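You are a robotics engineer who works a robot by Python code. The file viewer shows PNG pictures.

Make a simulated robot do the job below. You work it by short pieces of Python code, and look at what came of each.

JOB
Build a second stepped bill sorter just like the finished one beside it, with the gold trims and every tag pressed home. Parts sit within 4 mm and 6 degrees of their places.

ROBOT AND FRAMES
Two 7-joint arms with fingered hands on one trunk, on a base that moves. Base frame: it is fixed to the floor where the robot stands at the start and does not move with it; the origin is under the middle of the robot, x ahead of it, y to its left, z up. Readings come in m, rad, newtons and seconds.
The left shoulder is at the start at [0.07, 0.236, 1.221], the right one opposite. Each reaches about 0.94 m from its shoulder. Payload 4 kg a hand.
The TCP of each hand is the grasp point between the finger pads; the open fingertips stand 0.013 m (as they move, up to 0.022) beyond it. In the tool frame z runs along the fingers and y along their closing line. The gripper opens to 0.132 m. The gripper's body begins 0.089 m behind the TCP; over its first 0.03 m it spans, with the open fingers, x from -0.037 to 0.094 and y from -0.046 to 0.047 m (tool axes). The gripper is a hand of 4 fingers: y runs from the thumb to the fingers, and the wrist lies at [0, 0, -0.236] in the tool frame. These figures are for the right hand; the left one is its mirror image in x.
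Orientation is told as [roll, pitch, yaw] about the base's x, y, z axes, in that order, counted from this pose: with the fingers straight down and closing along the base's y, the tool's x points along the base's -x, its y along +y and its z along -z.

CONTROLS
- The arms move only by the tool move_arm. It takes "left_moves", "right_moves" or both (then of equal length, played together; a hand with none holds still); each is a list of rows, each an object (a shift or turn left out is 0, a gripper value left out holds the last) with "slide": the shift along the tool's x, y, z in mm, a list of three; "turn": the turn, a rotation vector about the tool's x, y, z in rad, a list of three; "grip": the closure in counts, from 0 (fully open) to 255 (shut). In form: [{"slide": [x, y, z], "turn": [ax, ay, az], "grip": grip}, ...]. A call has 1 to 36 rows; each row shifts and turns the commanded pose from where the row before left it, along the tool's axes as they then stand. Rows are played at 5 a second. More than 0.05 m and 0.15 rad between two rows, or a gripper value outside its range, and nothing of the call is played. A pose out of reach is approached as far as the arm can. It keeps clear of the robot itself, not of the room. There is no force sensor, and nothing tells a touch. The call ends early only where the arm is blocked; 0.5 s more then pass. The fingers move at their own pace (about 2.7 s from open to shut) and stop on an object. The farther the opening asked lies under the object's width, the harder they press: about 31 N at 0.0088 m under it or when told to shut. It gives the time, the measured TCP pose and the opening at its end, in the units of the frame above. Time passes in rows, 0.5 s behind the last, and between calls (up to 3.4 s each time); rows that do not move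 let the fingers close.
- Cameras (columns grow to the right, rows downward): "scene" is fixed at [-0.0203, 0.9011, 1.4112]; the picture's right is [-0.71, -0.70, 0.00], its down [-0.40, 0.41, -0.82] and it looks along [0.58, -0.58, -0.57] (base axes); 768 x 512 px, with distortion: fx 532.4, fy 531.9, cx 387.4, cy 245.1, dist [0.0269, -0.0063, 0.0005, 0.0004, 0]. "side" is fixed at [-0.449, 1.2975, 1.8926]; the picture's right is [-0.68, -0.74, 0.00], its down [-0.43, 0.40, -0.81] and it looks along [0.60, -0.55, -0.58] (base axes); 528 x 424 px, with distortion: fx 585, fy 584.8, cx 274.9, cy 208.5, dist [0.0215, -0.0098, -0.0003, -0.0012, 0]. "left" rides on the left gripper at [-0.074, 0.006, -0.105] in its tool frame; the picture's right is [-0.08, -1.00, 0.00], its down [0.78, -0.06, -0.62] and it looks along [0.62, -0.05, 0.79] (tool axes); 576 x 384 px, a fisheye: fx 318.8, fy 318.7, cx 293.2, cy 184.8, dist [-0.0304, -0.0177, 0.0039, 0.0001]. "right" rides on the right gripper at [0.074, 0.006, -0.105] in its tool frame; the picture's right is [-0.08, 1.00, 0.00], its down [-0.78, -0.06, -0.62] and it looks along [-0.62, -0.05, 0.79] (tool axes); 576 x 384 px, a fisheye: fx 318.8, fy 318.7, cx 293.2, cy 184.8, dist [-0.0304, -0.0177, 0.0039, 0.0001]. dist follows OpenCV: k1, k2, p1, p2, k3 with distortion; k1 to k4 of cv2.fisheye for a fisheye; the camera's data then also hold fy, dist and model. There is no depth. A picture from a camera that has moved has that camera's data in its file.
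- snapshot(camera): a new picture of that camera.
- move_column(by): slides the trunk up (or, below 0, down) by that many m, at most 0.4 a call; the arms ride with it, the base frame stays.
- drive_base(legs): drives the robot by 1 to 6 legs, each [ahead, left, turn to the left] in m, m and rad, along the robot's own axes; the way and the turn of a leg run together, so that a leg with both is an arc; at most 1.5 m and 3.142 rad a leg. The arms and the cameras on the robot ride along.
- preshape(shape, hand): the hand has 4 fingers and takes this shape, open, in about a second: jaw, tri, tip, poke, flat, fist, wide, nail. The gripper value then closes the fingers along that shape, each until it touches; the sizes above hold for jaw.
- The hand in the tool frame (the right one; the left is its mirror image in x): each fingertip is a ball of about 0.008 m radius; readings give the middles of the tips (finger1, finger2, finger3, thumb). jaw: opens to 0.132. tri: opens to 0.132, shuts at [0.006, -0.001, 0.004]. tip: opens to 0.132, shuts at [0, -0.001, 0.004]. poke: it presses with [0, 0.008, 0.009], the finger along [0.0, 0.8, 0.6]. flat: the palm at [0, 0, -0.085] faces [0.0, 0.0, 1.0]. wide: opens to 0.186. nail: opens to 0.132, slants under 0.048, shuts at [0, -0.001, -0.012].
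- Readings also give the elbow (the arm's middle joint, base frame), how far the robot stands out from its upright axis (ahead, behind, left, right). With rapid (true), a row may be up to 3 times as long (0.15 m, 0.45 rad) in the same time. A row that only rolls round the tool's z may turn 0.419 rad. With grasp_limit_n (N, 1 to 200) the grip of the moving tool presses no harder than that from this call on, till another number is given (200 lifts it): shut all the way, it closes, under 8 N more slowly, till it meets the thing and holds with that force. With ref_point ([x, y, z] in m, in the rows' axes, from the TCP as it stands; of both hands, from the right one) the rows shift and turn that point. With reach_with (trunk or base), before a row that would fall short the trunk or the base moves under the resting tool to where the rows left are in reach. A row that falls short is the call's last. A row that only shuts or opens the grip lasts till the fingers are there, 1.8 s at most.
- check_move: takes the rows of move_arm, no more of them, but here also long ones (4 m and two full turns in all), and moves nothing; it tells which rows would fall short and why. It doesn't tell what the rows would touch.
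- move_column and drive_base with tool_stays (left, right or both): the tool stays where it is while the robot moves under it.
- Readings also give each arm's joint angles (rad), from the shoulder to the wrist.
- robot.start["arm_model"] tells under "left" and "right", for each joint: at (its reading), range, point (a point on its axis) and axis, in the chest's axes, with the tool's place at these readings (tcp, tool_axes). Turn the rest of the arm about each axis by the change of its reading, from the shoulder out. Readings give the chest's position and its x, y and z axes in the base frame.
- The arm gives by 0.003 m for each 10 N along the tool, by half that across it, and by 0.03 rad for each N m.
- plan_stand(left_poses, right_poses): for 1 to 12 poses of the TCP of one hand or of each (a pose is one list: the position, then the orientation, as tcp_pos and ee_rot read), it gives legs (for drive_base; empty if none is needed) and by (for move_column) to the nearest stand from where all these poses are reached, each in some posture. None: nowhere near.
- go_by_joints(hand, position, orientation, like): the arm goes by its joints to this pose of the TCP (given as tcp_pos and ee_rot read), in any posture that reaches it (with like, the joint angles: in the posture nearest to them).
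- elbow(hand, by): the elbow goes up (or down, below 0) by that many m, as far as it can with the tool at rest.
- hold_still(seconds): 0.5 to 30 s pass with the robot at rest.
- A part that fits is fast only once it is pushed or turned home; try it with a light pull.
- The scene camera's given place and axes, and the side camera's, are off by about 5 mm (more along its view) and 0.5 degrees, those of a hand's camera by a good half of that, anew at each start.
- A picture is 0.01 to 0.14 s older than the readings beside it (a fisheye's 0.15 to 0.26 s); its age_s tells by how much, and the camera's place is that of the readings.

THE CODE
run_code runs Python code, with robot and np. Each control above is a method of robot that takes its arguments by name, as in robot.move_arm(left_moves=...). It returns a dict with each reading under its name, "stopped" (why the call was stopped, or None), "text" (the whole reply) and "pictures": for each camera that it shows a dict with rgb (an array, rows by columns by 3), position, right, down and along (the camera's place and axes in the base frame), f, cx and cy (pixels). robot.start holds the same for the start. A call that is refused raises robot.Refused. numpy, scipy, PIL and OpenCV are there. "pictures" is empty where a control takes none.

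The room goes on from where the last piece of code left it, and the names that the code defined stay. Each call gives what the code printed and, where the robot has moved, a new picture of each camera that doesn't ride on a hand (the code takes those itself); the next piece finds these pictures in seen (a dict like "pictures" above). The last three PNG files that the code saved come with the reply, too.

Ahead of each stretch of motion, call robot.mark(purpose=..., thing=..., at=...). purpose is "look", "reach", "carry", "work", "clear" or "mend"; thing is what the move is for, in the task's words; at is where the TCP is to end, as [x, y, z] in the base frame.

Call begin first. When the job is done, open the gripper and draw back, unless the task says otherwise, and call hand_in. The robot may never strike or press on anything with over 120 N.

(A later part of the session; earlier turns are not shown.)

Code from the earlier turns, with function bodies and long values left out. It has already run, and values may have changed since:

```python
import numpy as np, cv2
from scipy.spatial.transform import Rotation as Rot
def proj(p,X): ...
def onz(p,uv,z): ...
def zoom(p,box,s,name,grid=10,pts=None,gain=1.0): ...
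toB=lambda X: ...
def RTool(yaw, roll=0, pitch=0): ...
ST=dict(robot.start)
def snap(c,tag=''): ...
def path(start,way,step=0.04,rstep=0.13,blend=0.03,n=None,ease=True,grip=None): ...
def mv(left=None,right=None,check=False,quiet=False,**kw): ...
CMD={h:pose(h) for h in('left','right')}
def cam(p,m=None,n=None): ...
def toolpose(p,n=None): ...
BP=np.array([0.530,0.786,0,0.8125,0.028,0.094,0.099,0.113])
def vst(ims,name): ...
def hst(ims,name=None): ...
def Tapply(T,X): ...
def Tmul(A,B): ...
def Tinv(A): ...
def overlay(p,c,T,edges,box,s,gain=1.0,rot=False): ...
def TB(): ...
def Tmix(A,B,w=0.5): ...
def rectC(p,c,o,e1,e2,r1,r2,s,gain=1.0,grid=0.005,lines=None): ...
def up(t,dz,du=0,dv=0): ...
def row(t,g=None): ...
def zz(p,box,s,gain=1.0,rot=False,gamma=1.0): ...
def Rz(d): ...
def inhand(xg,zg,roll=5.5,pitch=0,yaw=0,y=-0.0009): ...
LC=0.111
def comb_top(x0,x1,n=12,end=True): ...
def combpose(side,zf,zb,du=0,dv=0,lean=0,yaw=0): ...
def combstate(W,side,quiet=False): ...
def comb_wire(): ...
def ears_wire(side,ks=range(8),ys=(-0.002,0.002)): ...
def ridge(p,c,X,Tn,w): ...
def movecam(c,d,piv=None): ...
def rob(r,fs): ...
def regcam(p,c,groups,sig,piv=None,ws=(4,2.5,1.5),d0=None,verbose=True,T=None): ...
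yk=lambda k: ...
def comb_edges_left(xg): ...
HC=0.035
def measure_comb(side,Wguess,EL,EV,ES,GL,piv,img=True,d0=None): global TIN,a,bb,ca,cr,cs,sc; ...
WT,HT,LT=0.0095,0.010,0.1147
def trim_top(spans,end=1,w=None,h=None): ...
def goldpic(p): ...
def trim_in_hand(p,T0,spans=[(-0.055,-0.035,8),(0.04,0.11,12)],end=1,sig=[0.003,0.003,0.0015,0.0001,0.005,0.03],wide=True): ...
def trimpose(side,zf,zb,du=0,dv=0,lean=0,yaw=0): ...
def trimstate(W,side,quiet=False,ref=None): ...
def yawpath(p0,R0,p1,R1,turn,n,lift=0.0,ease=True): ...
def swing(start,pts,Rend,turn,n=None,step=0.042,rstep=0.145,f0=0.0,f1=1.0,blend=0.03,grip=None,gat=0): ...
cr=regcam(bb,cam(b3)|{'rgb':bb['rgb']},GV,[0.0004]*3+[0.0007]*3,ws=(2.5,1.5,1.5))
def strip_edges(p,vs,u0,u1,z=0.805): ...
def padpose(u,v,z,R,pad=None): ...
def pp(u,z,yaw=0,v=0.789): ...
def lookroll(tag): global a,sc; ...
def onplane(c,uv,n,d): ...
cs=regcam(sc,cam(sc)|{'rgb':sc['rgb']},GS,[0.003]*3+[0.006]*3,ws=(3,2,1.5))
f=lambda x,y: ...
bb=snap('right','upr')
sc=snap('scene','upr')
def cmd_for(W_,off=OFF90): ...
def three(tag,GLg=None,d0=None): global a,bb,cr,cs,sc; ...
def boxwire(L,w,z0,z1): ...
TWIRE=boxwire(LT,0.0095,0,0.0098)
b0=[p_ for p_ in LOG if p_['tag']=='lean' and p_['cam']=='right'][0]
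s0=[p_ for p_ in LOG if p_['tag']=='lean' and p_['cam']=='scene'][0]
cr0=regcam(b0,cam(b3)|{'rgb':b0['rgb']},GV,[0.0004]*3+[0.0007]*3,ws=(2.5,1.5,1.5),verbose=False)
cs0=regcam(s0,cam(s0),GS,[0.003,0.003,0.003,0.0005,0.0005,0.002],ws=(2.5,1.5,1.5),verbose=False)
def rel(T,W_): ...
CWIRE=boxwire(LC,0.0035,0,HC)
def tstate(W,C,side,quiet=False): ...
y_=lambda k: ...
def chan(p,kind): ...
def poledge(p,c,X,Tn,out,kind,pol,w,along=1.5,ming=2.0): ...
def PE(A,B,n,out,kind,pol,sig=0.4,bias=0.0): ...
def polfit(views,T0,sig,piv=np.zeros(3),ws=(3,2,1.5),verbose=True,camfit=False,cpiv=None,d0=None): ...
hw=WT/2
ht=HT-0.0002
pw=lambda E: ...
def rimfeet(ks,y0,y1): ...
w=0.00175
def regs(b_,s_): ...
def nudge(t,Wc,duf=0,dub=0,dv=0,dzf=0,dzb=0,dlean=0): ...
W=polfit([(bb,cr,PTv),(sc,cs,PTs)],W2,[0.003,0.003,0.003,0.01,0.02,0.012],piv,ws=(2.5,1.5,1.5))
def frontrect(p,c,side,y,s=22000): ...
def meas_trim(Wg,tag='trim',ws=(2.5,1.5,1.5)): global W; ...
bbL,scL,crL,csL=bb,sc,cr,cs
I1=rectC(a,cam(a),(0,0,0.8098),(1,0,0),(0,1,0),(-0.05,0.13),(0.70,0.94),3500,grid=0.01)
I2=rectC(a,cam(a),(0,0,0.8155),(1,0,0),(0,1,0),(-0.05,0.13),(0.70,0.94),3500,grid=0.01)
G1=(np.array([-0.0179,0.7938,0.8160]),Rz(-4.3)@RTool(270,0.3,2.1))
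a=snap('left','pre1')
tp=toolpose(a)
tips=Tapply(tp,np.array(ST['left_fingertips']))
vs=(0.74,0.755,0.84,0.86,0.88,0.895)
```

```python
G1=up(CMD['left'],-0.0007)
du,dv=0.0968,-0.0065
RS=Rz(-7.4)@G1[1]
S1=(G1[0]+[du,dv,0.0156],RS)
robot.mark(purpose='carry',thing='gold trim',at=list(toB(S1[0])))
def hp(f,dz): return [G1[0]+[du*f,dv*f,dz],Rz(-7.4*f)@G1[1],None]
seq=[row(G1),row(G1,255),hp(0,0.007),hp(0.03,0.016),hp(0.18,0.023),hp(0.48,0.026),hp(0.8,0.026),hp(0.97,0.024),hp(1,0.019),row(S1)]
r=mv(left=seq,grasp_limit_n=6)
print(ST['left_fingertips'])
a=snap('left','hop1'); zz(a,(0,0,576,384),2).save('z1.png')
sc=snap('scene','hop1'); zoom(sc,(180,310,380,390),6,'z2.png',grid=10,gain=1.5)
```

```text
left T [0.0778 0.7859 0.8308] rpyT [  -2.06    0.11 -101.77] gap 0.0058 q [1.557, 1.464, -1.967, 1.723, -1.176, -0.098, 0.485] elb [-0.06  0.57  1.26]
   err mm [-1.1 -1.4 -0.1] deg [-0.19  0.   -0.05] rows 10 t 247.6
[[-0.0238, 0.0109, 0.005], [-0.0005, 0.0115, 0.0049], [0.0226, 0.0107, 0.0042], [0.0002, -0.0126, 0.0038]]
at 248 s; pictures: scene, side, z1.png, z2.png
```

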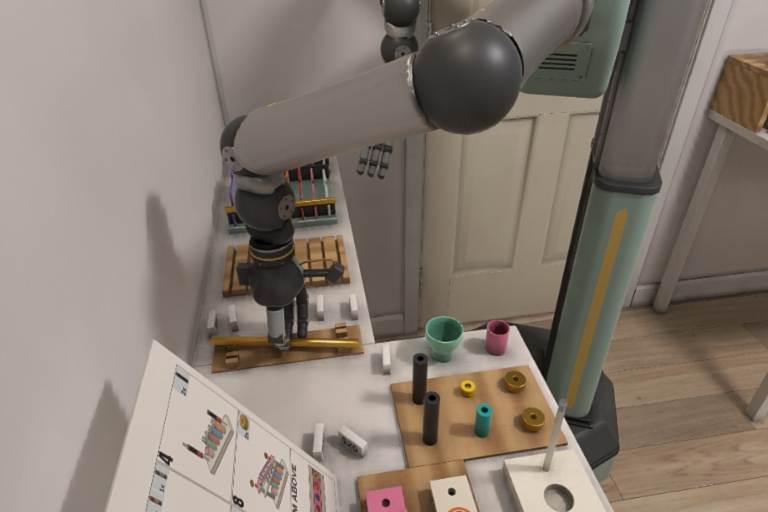

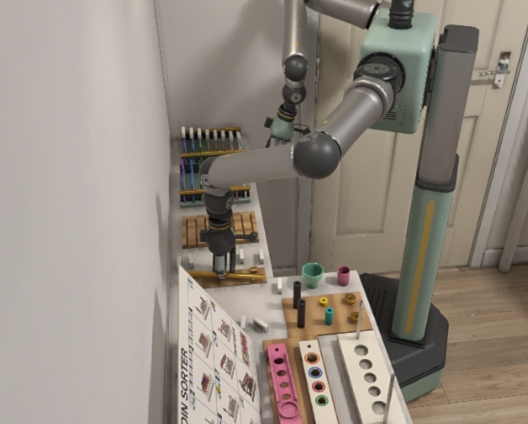

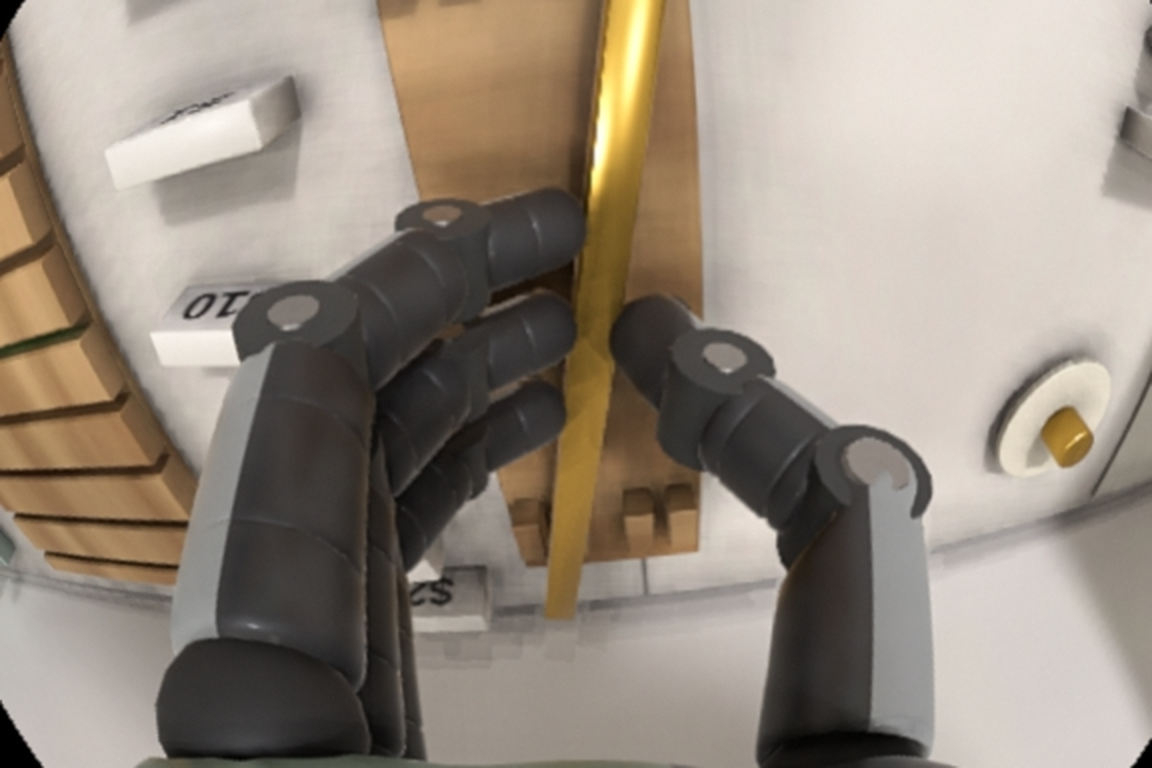

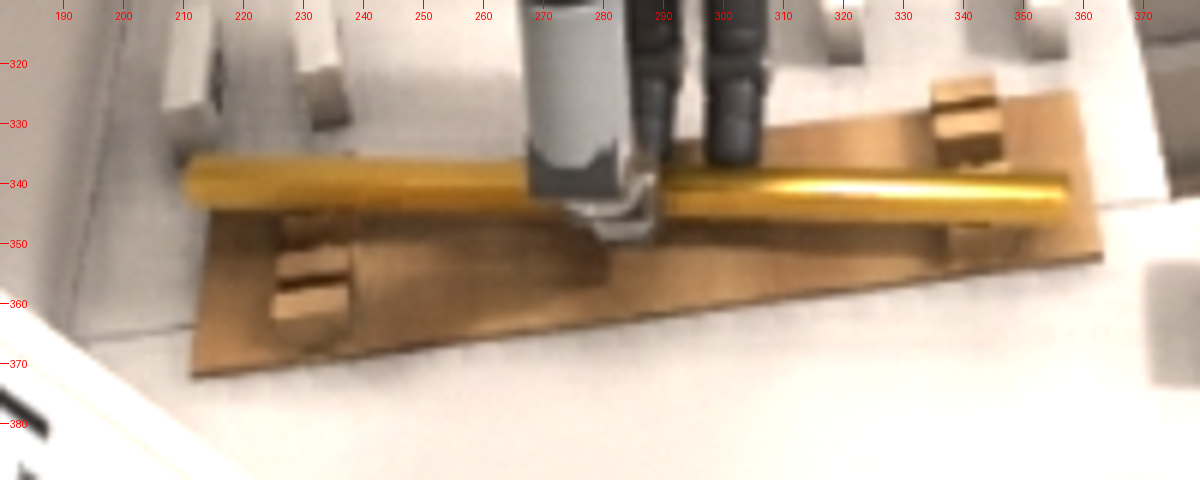

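```python
a=snap('left','onblk3'); c=cam(a); tp=toolpose(a); print(tp[0])
be=np.array(onz(c,(279.8,308.2),0.8253)).ravel(); ax=Rz(-11.7)@np.array([0,1.,0]); print('back end',be,'dist',(be-tp[0])@ax)
off=(be-tp[0])@ax-0.1145; print('centre offset',off)
t0=CMD['left']; t1=up(t0,-0.0010)
G2=(t0[0]+ax*np.clip(off,-0.004,0.004)+[0,0,-0.0047],Rz(-11.7)@RTool(270,0.3,-4.3))
robot.mark(purpose='reach',thing='gold trim',at=list(toB(G2[0])))
r=mv(left=[row(t1),row(t1,221),row(Tmix(t1,G2,0.6)),row(G2)],grasp_limit_n=22); print(ST['left_fingertips'])
```

```text
[0.0779 0.785  0.8309]
back end [0.1021 0.9008 0.8253] dist 0.1182997852685666
centre offset 0.0037997852685665995
left T [0.0794 0.7898 0.8246] rpyT [   4.35    0.06 -101.71] gap 0.0163 q [1.534, 1.485, -1.962, 1.66, -1.112, 0.026, 0.403] elb [-0.06  0.56  1.26]
   err mm [-0.3 -1.3 -1.6] deg [-0.25 -0.   -0.03] rows 4 t 249.6
[[-0.0232, 0.0177, 0.0047], [0.0013, 0.0173, 0.0048], [0.0226, 0.0171, 0.0059], [0.0004, -0.0192, 0.0045]]
at 250 s; pictures: scene, side
```

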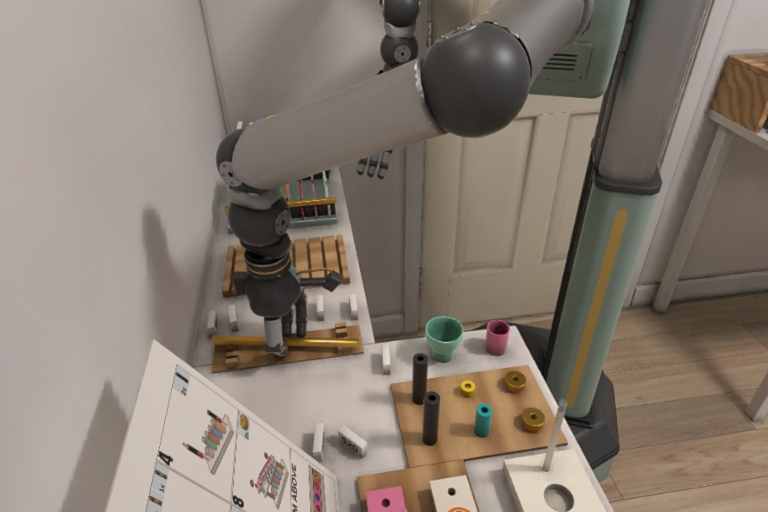

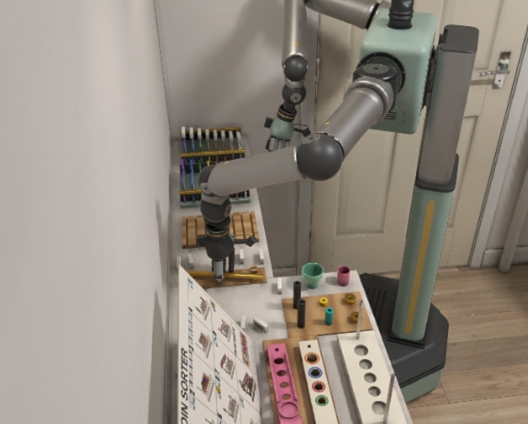

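```python
a=snap('left','onblk4'); c=cam(a); tp=toolpose(a); print(tp[0]); tips=Tapply(tp,np.array(ST['left_fingertips'])); print(tips)
zoom(a,(200,0,400,330),4,'z1.png',grid=20,pts=[tuple(x) for x in proj(cam(a),tips)],gain=1.2)
sc=snap('scene','onblk4'); zoom(sc,(180,310,380,390),6,'z2.png',grid=10,gain=1.5)
```

```text
[0.0797 0.7887 0.8241]
[[0.0927 0.7624 0.8208]
 [0.0972 0.7865 0.8207]
 [0.1014 0.8073 0.8196]
 [0.0614 0.7929 0.8182]]
at 250 s; pictures: z1.png, z2.png
```

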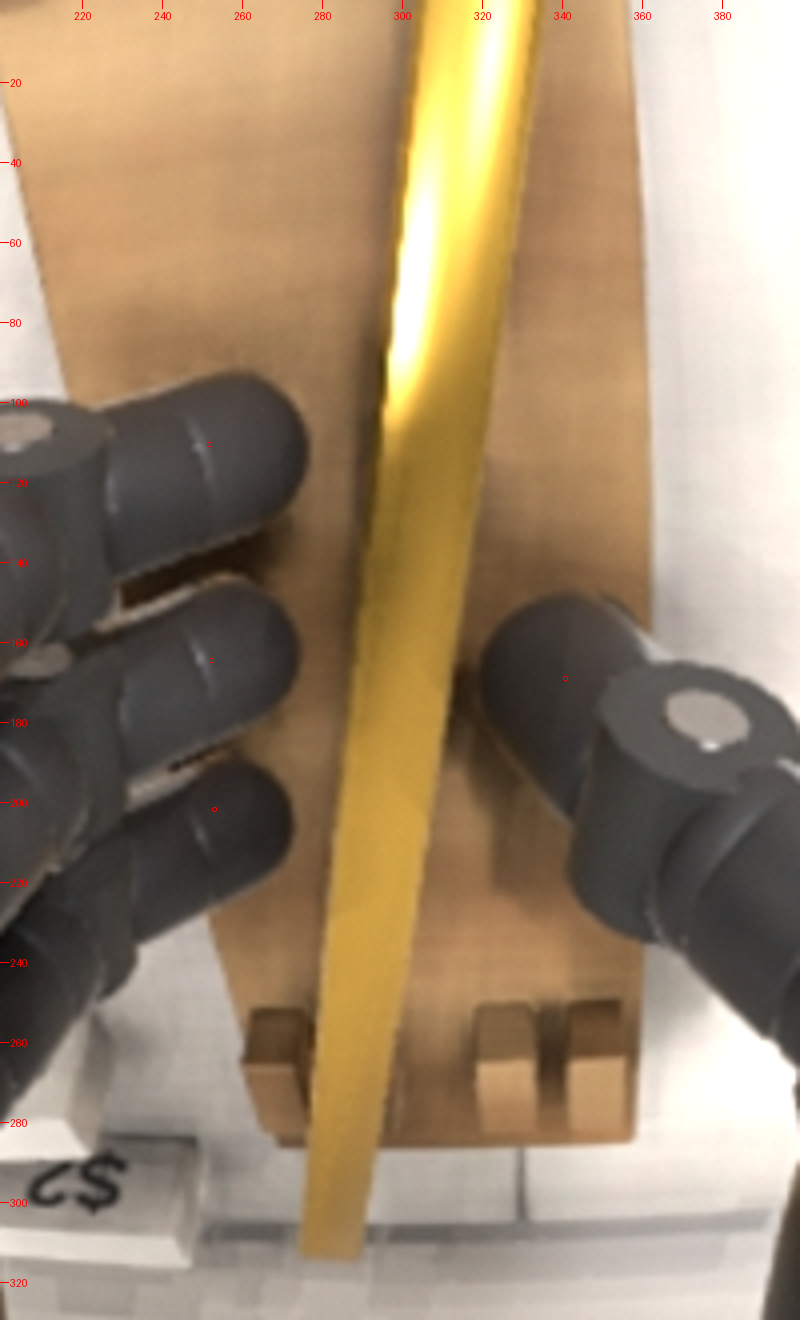

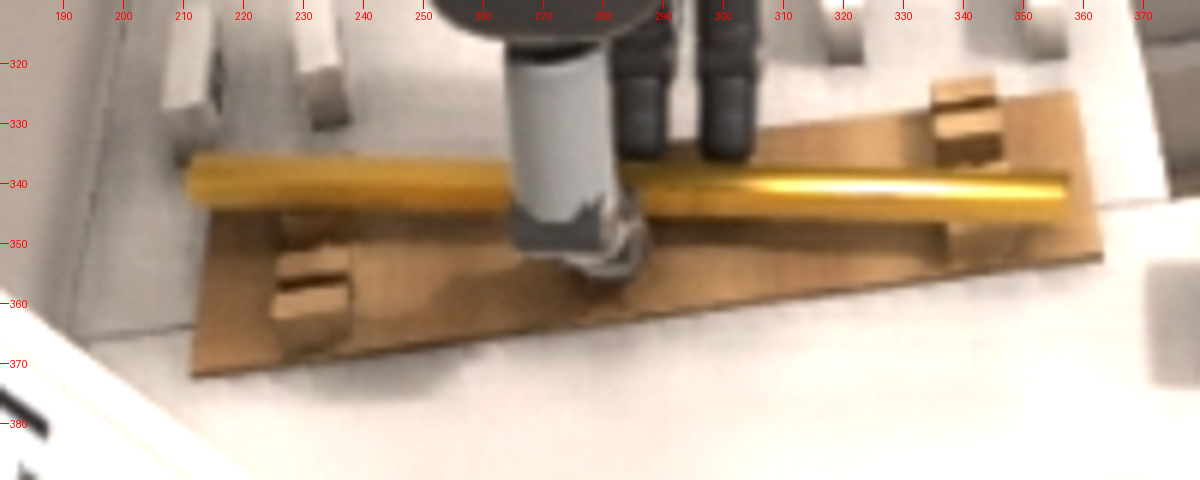

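```python
be=np.array(onz(c,(282,314.2),0.8253)).ravel(); print('dist',(be-tp[0])@ax)
cs_=cam(sc); e1=np.array(onz(cs_,(210.7,339.8),0.8205)).ravel(); e2=np.array(onz(cs_,(357.4,342.6),0.8205)).ravel(); print(e1,e2,np.linalg.norm(e1-e2),((e1+e2)/2-tp[0])@ax)
t0=CMD['left']; G3=up(t0,0.0013,-0.0007,0.0001)
r=mv(left=[row(G3),row(G3,255)],grasp_limit_n=22); print(ST['left_fingertips'])
# right comb
PCvR=[PE((-0.105,-w,HC),(0.0,-w,HC),20,(0,-1,1),'lum',1,bias=-0.3),PE((0.0,-w,HC),(0.06,-w,HC),14,(0,-1,1),'lum',1,bias=-0.3)]
CR0=combpose(1,2.2,2.2); print(CR0[1])
hst([overlay(b0,cr0,CR0,CWIRE,(175,125,255,285),7,1.5,rot=True),overlay(bbL,crL,CR0,CWIRE,(175,125,255,285),7,1.5,rot=True)]).save('z1.png')
overlay(s0,cs0,CR0,CWIRE,(225,150,340,195),11,1.7).save('z2.png')
```

```text
dist 0.11352954087913736
[0.1007 0.9004 0.8205] [0.0515 0.6775 0.8205] 0.2281789580292343 -0.0005312257978589103
left T [0.0793 0.7897 0.8245] rpyT [   4.35    0.06 -101.71] gap 0.0048 q [1.536, 1.487, -1.96, 1.658, -1.114, 0.028, 0.401] elb [-0.07  0.56  1.26]
   err mm [ 0.3 -1.4 -3. ] deg [-0.25 -0.   -0.03] rows 2 t 251.4
[[-0.0233, 0.0113, 0.0054], [-0.0012, 0.0109, 0.006], [0.0231, 0.0105, 0.0051], [-0.0004, -0.011, 0.003]]
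[[ 0.0106 -0.9999  0.    ]
 [ 0.9999  0.0106  0.    ]
 [ 0.      0.      1.    ]]
at 251 s; pictures: scene, side, z1.png, z2.png
```

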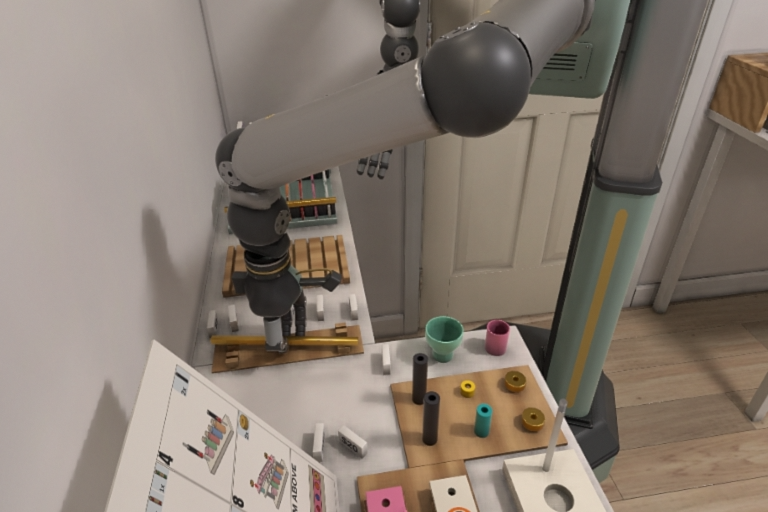

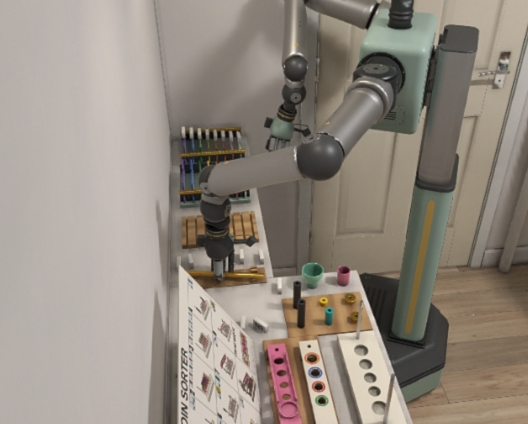

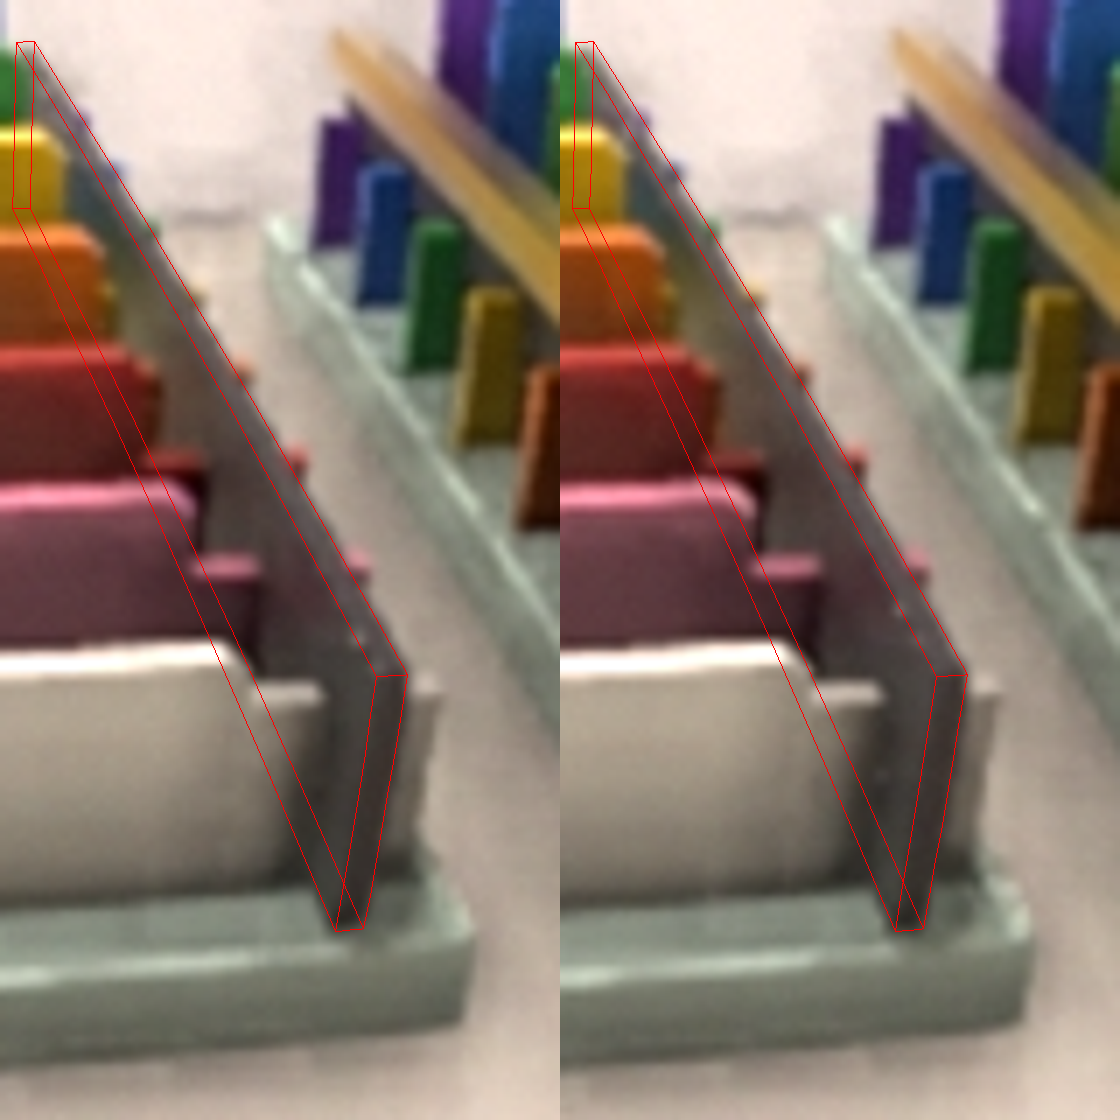

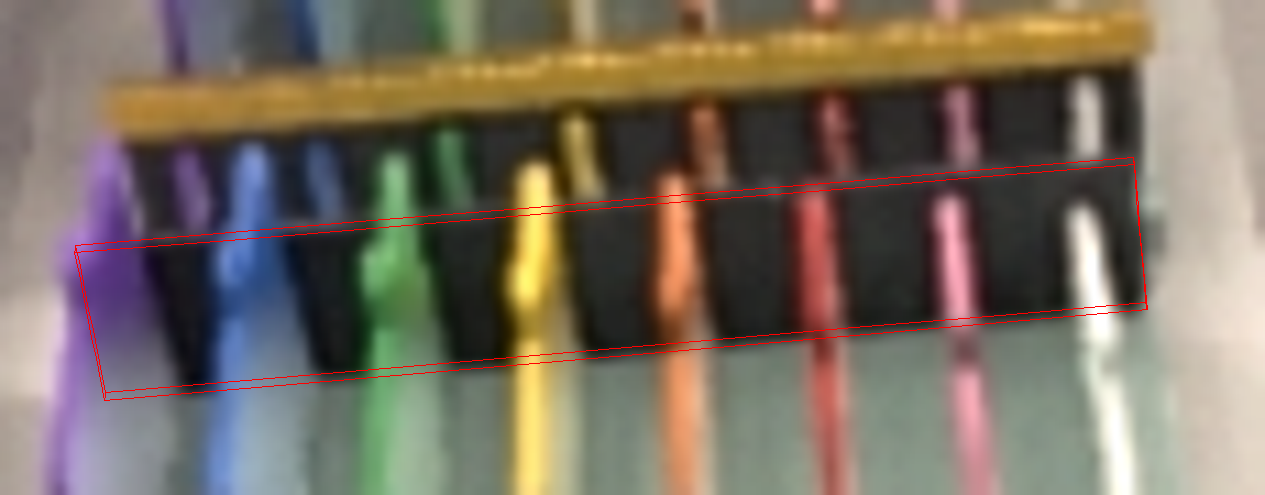

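```python
a=snap('left','trim1 held'); aG1=a
PCsR=[PE((-LC,w,0.006),(-LC,w,HC-0.004),8,(-1,0,0),'lum',1)]
CRf=polfit([(bbL,crL,[PE((-0.105,-w,HC),(0.0,-w,HC),20,(0,-1,1),'lum',1,bias=-0.2),PE((0.0,-w,HC),(0.09,-w,HC),14,(0,-1,1),'lum',1,bias=-0.2)]),(s0,cs0,PCsR)],combpose(1,2.3,2.3),[0.002,0.003,0.0001,0.0001,0.0001,0.02],np.array([0,0,HC]))
print([np.round(Tapply(Tinv(TB()),Tapply(CRf,np.array([x,0,HC])))*1000,2).tolist() for x in (-LC,LC)])
TH_=inhand(0.0007,0.0050,5.0,y=-0.0009)
OFF270=np.array([0.0025,-0.001,-0.001])
Wh=trimpose(1,9.5,18,dv=-1.5); Hh=cmd_for(Wh,OFF270); print(Hh[0],np.round(np.degrees(Rot.from_matrix(Hh[1]@RTool(270).T).as_rotvec()),2))
t0=CMD['left']
way=[(t0[0]+[0,-0.002,0.035],t0[1]),(np.array([0.16,0.778,0.885]),Tmix(t0,Hh,0.3)[1]),(np.array([0.42,0.778,0.93]),Hh[1]),(np.array([Hh[0][0]+0.001,Hh[0][1],0.93]),Hh[1]),(Hh[0]+[0.0005,0,0.018],Hh[1])]
sq=path(t0,way,blend=0.025,step=0.042)+[row(up(Hh,0.007)),row(Hh)]; print(np.round([s_[0] for s_ in sq],3))
robot.mark(purpose='carry',thing='gold trim',at=list(toB(cmd_for(trimpose(1,-3.5,-3.5),OFF270)[0])))
r=mv(left=sq); print(ST['left_fingertips'])
```

```text
res [(0.1, 19), (0.1, 13), (-0.0, 8)] d [-0.56 -0.05  0.   -0.    0.    4.81]
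[[85.24, -111.56, 37.3], [84.17, 110.44, 37.3]]
[0.6162 0.7841 0.8736] [ 2.1  -5.01 -0.7 ]
[[0.079 0.79  0.848]
 [0.105 0.786 0.87 ]
 [0.144 0.78  0.881]
 [0.184 0.778 0.889]
 [0.225 0.778 0.896]
 [0.266 0.778 0.903]
 [0.306 0.778 0.91 ]
 [0.347 0.778 0.917]
 [0.388 0.778 0.924]
 [0.429 0.778 0.93 ]
 [0.47  0.78  0.93 ]
 [0.511 0.781 0.93 ]
 [0.552 0.782 0.93 ]
 [0.594 0.783 0.93 ]
 [0.617 0.784 0.912]
 [0.617 0.784 0.892]
 [0.616 0.784 0.881]
 [0.616 0.784 0.874]]
left T [0.6171 0.7843 0.8729] rpyT [  5.33   1.89 -90.25] gap 0.0047 q [1.621, 0.215, -1.962, 1.258, -1.126, 0.133, 1.513] elb [0.33 0.69 1.28]
   err mm [ 0.9  0.2 -0.7] deg [-0.23 -0.33  0.35] rows 18 t 255.6
[[-0.023, 0.0096, 0.0049], [-0.0006, 0.0101, 0.0056], [0.0236, 0.0099, 0.0056], [-0.0004, -0.011, 0.003]]
at 256 s; pictures: scene, side
```

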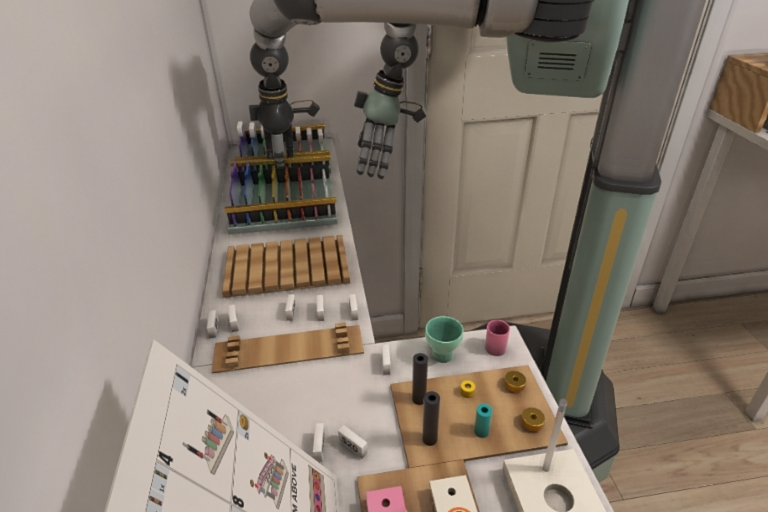

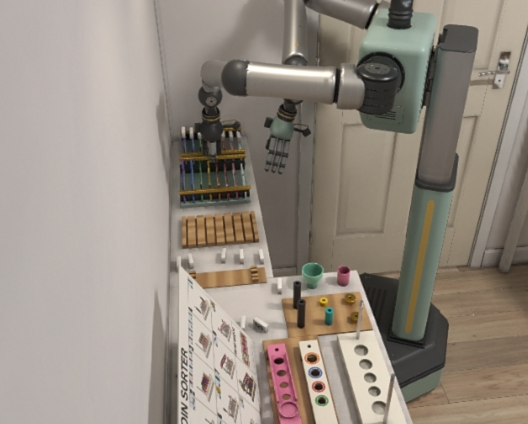

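```python
three('trim1 hover')
Wi=Tmul(toolpose(a),TH_); Wi=(Wi[0]+[0.003,0,0],Wi[1]); tstate(Wi,CRf,1)
hst([overlay(bb,cr,[Wi,CRf],[TWIRE,CWIRE],(170,125,260,305),6,1.5,rot=True),zz(bb,(170,125,260,305),6,gain=1.5,rot=True)]).save('z1.png')
vst([overlay(sc,cs,[Wi,CRf],[TWIRE,CWIRE],(222,140,342,190),11,1.6),zz(sc,(222,140,342,190),11,gain=1.6)],'z2.png')
zz(a,(0,0,576,384),2,gain=1.2).save('z3.png')
```

```text
viewer [ 0.23 -0.28  0.27  0.01  0.15 -0.39] scene [ 1.57 -0.33  0.47 -0.02 -0.04 -0.06]
 trim: {'uf': 0.98, 'vf': -1.28, 'zf': 7.74, 'ub': 1.03, 'vb': -1.39, 'zb': 15.05, 'lean': -0.27}
at 256 s; pictures: z1.png, z2.png, z3.png
```

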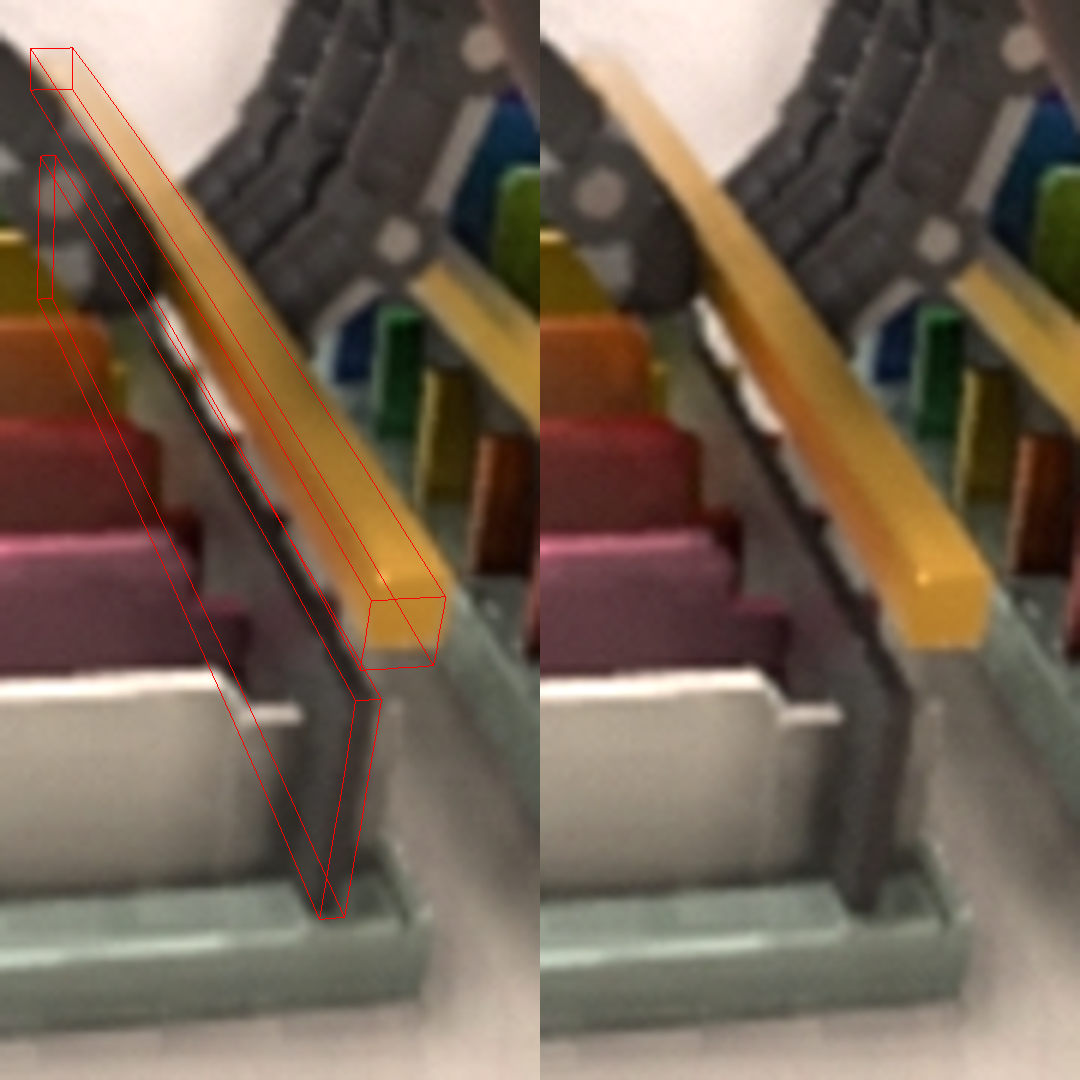

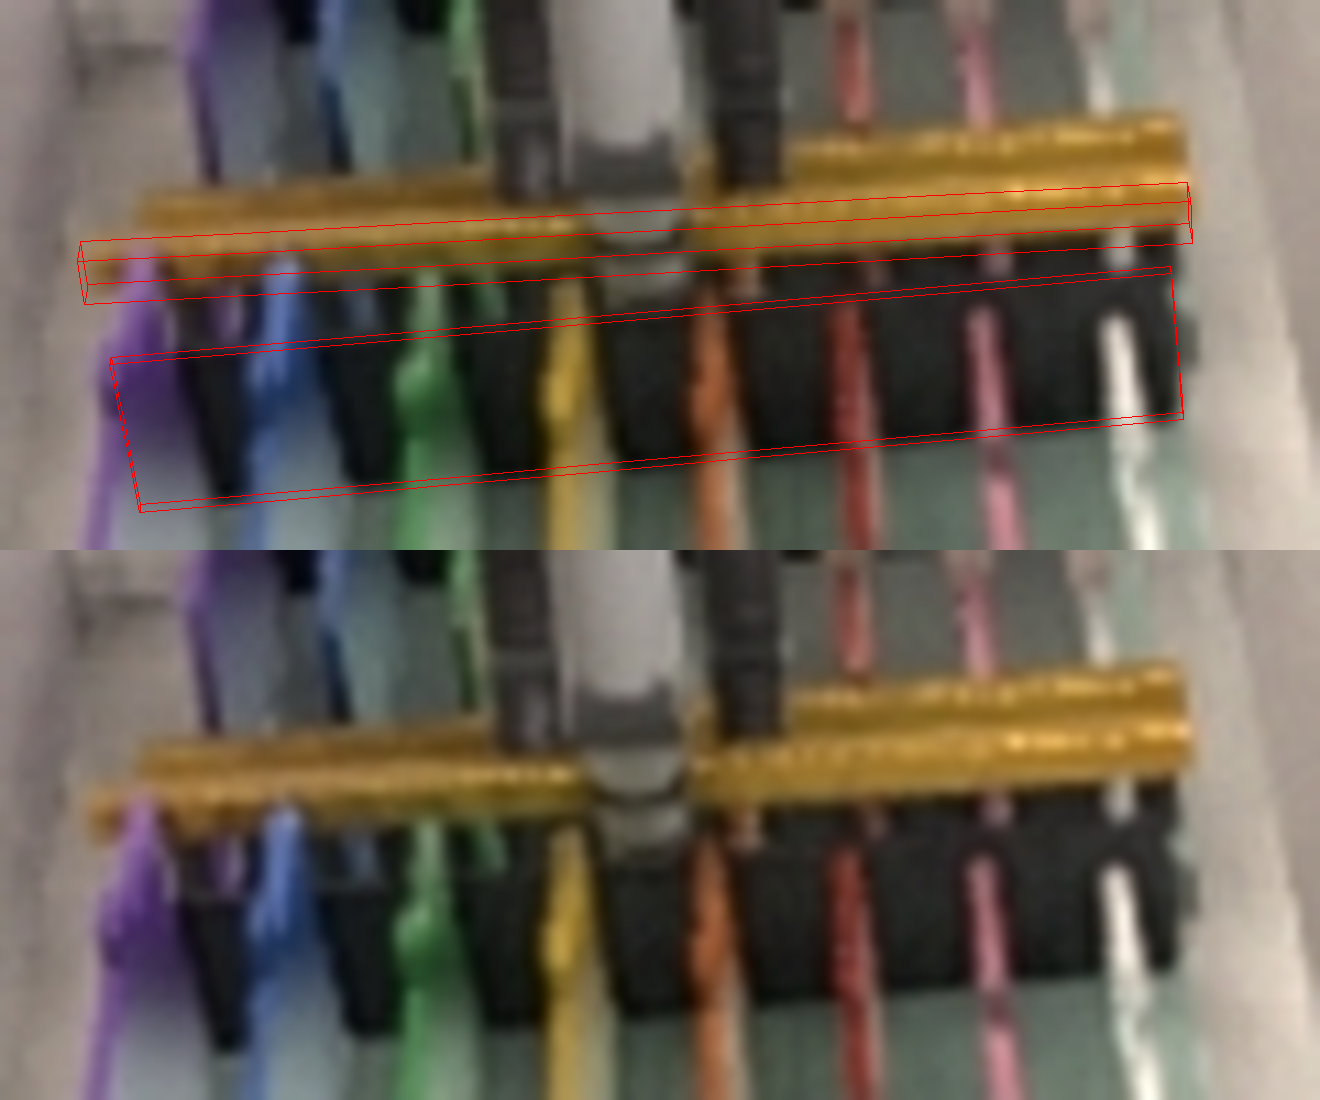

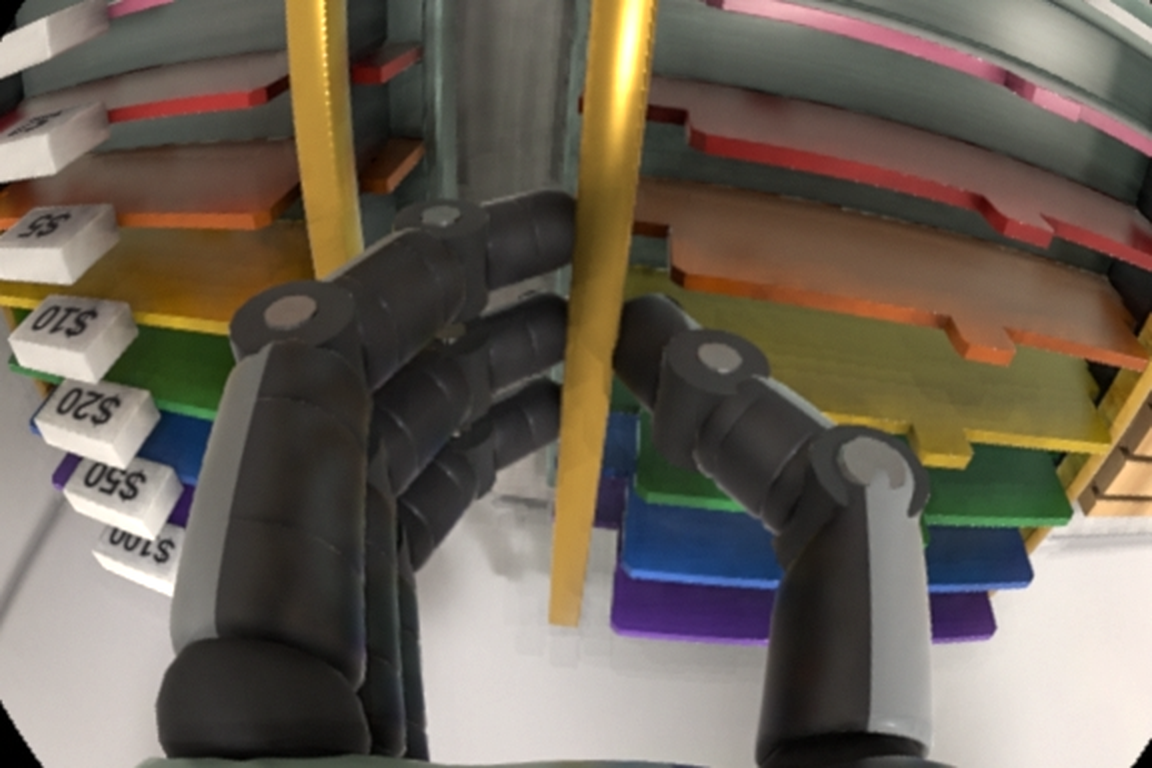

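```python
PTvR=[PE((0.04,-hw,ht),(0.10,-hw,ht),12,(0,-1,1),'blue',1,bias=-0.3),PE((-0.055,-hw,ht),(0.01,-hw,ht),12,(0,-1,1),'gold',-1),PE((-0.11,-hw,ht),(-0.07,-hw,ht),12,(0,-1,1),'gold',-1),
      PE((-0.11,hw,0),(-0.07,hw,0),12,(0,1,-1),'gold',-1),PE((-0.07,hw,0),(-0.02,hw,0),12,(0,1,-1),'gold',-1),PE((-LT,-0.003,0),(-LT,0.003,0),5,(-1,0,-1),'gold',-1),PE((-LT,-hw,0.002),(-LT,-hw,0.008),5,(0,-1,0),'gold',-1)]
def gaps(k0,k1,dy=0.0): return [((k-3)*BP[4]-0.007+dy,(k-3)*BP[4]+0.007+dy) for k in range(k0,k1)]
PTsR=[PE((x0,hw,0),(x1,hw,0),5,(0,0,-1),'gold',-1) for x0,x1 in gaps(0,3)+gaps(4,6,-0.002)]+[PE((-LT,hw,0.001),(-LT,hw,0.007),5,(-1,0,0),'gold',-1),PE((LT,0,0.002),(LT,0,0.008),5,(1,0,0),'gold',-1)]
for e in PTsR[:5]: e['bias']=-0.22
pivR=np.array([0,0,0.005])
def meas_trimR(Wg,tag='trim R',ws=(3,2,1.5),new=True):
    global W
    if new: three(tag)
    W=polfit([(bb,cr,PTvR),(sc,cs,PTsR)],Wg,[0.003,0.003,0.003,0.01,0.02,0.012],pivR,ws=ws); o1=tstate(W,CRf,1)
    hst([overlay(bb,cr,[W,CRf],[TWIRE,CWIRE],(170,125,260,305),6,1.5,rot=True),zz(bb,(170,125,260,305),6,gain=1.5,rot=True)]).save('z1.png')
    vst([overlay(sc,cs,[W,CRf],[TWIRE,CWIRE],(222,140,342,190),11,1.6),zz(sc,(222,140,342,190),11,gain=1.6)],'z2.png')
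    hst([frontrect(bb,cr,1,-0.1116),frontrect(bb,cr,1,-0.1151+o1['vf']/1000)]).save('z3.png')
    return o1
o1=meas_trimR((Wi[0]+[0,0,0.002],Wi[1]),new=False)
```

```text
res [(0.0, 12), (0.2, 11), (0.1, 11), (0.4, 7), None, (-0.0, 5), (0.0, 5), (0.1, 4), (-0.1, 5), (-0.1, 5), (0.2, 3), (0.2, 2), (0.1, 5), (0.2, 5)] d [-0.42  0.79  1.33 -2.32 -0.83 10.07]
 trim: {'uf': 1.35, 'vf': -1.72, 'zf': 10.97, 'ub': -0.91, 'vb': -1.86, 'zb': 18.46, 'lean': -0.41}
at 256 s; pictures: z1.png, z2.png, z3.png
```

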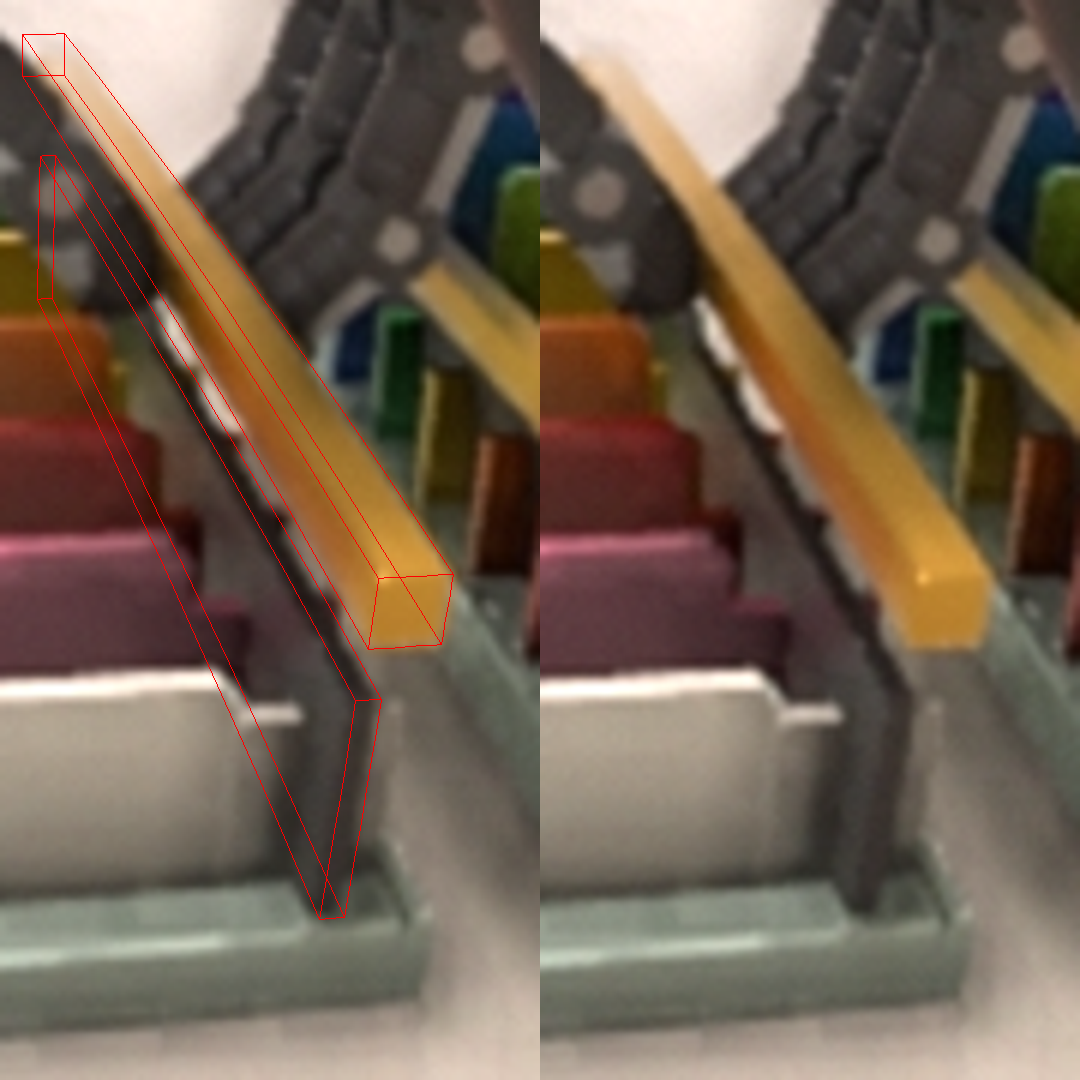

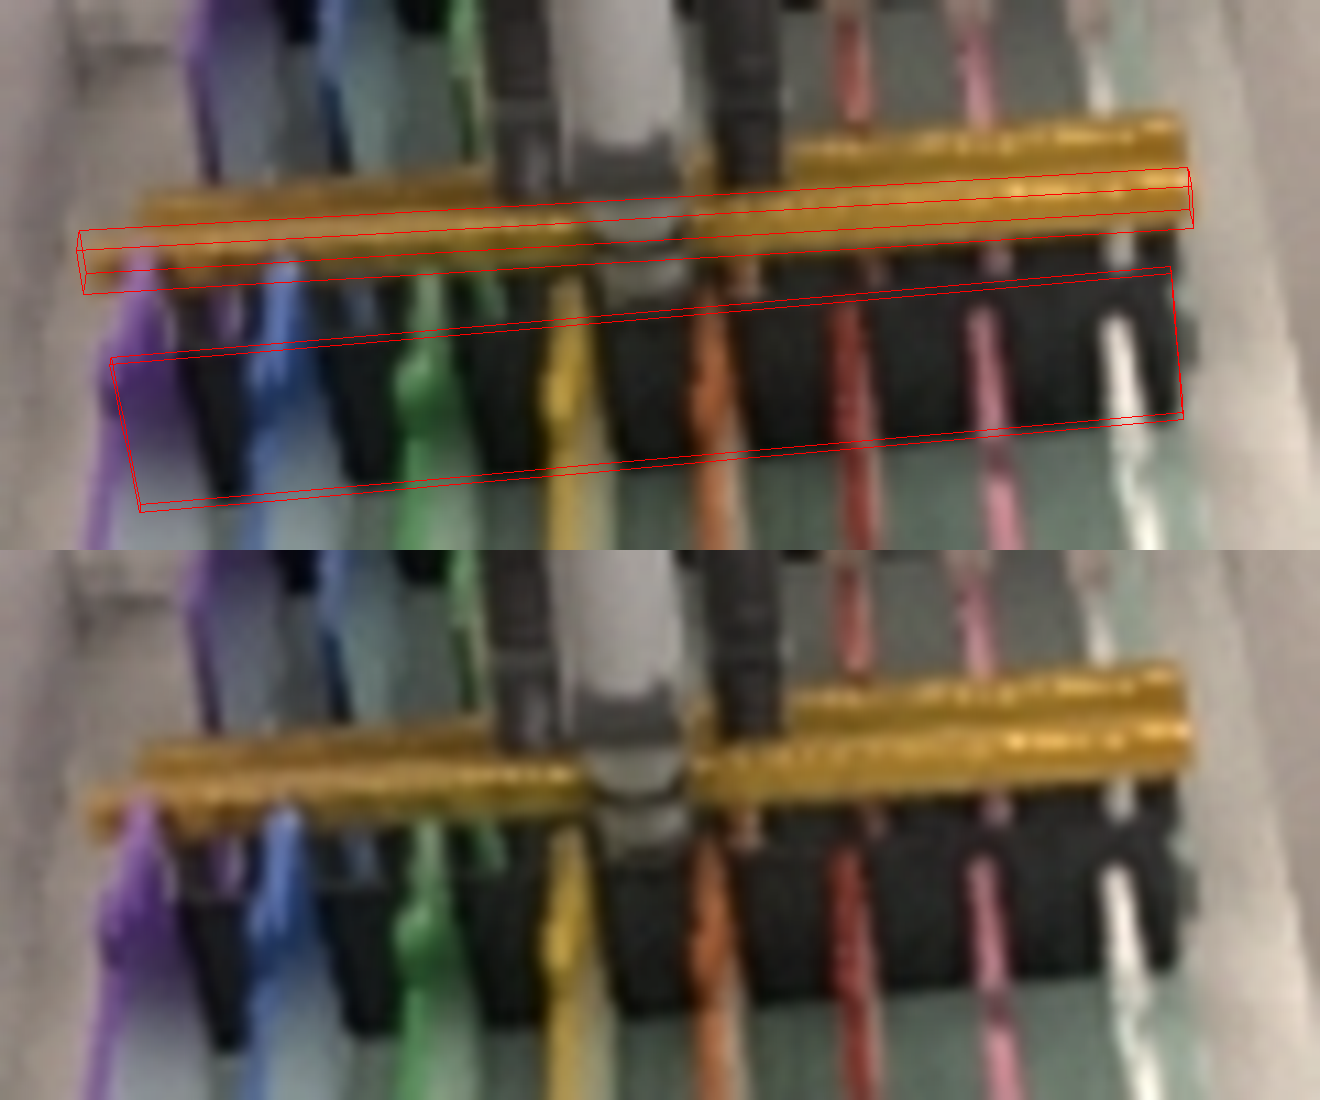

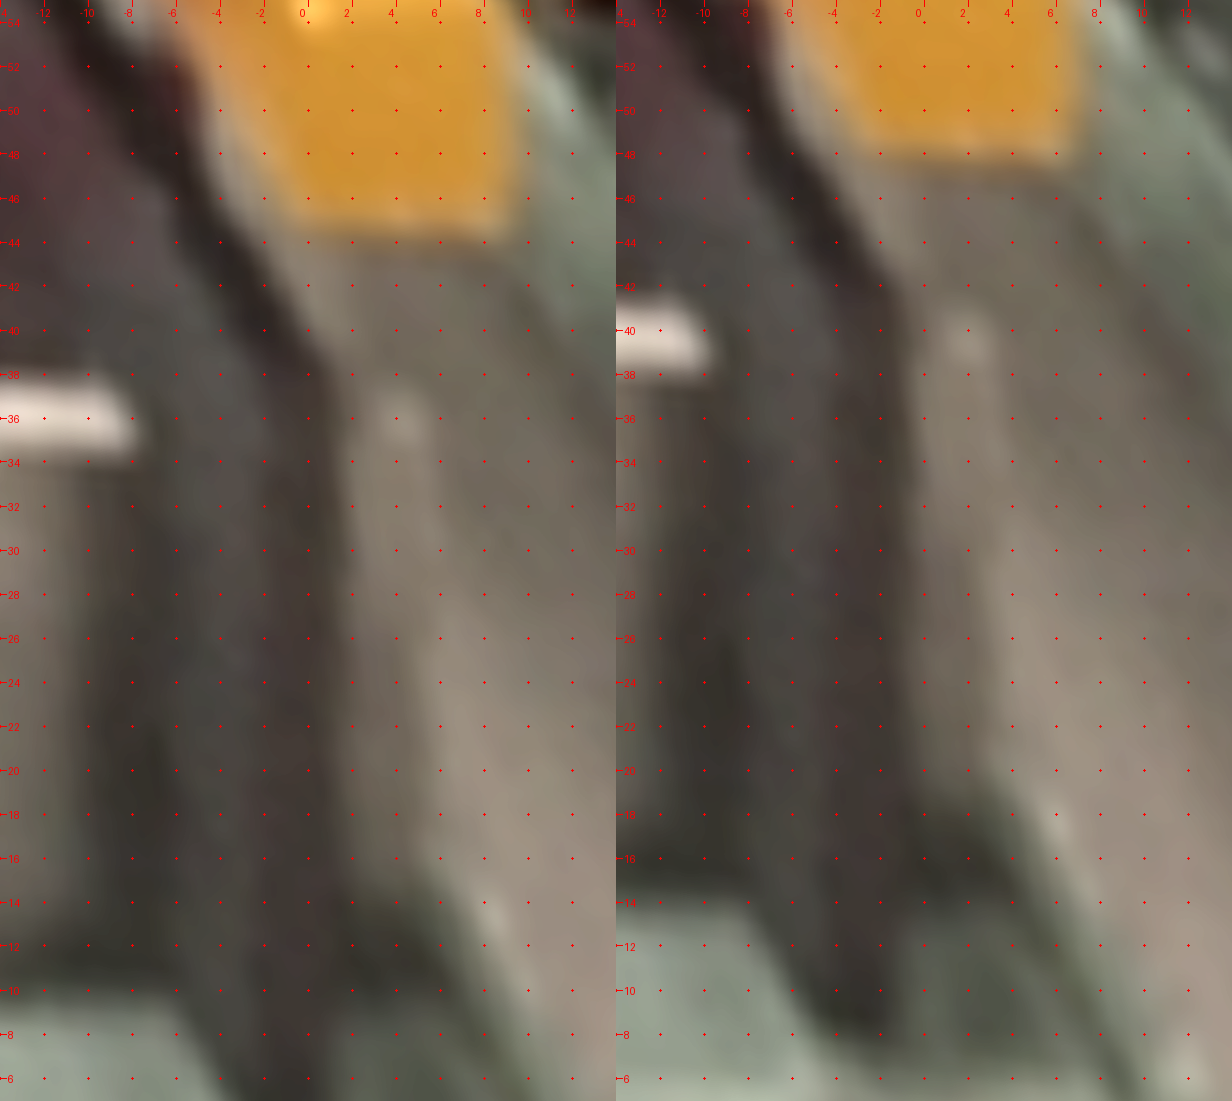

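```python
t0=CMD['left']
tm,_=nudge(t0,W,duf=-1.8,dub=-0.3,dv=0.4,dzf=-4,dzb=-4)
t1,Wg=nudge(t0,W,duf=-1.8,dub=-0.3,dv=0.4,dzf=-9,dzb=-9)
r=mv(left=[row(tm),row(t1)])
```

```text
left T [0.6163 0.7838 0.8637] rpyT [  5.27   1.78 -90.82] gap 0.0047 q [1.606, 0.216, -1.967, 1.253, -1.112, 0.124, 1.497] elb [0.33 0.69 1.27]
   err mm [ 1.1 -0.7 -0.9] deg [-0.35 -0.27  0.15] rows 2 t 257.0
at 257 s; pictures: scene, side
```

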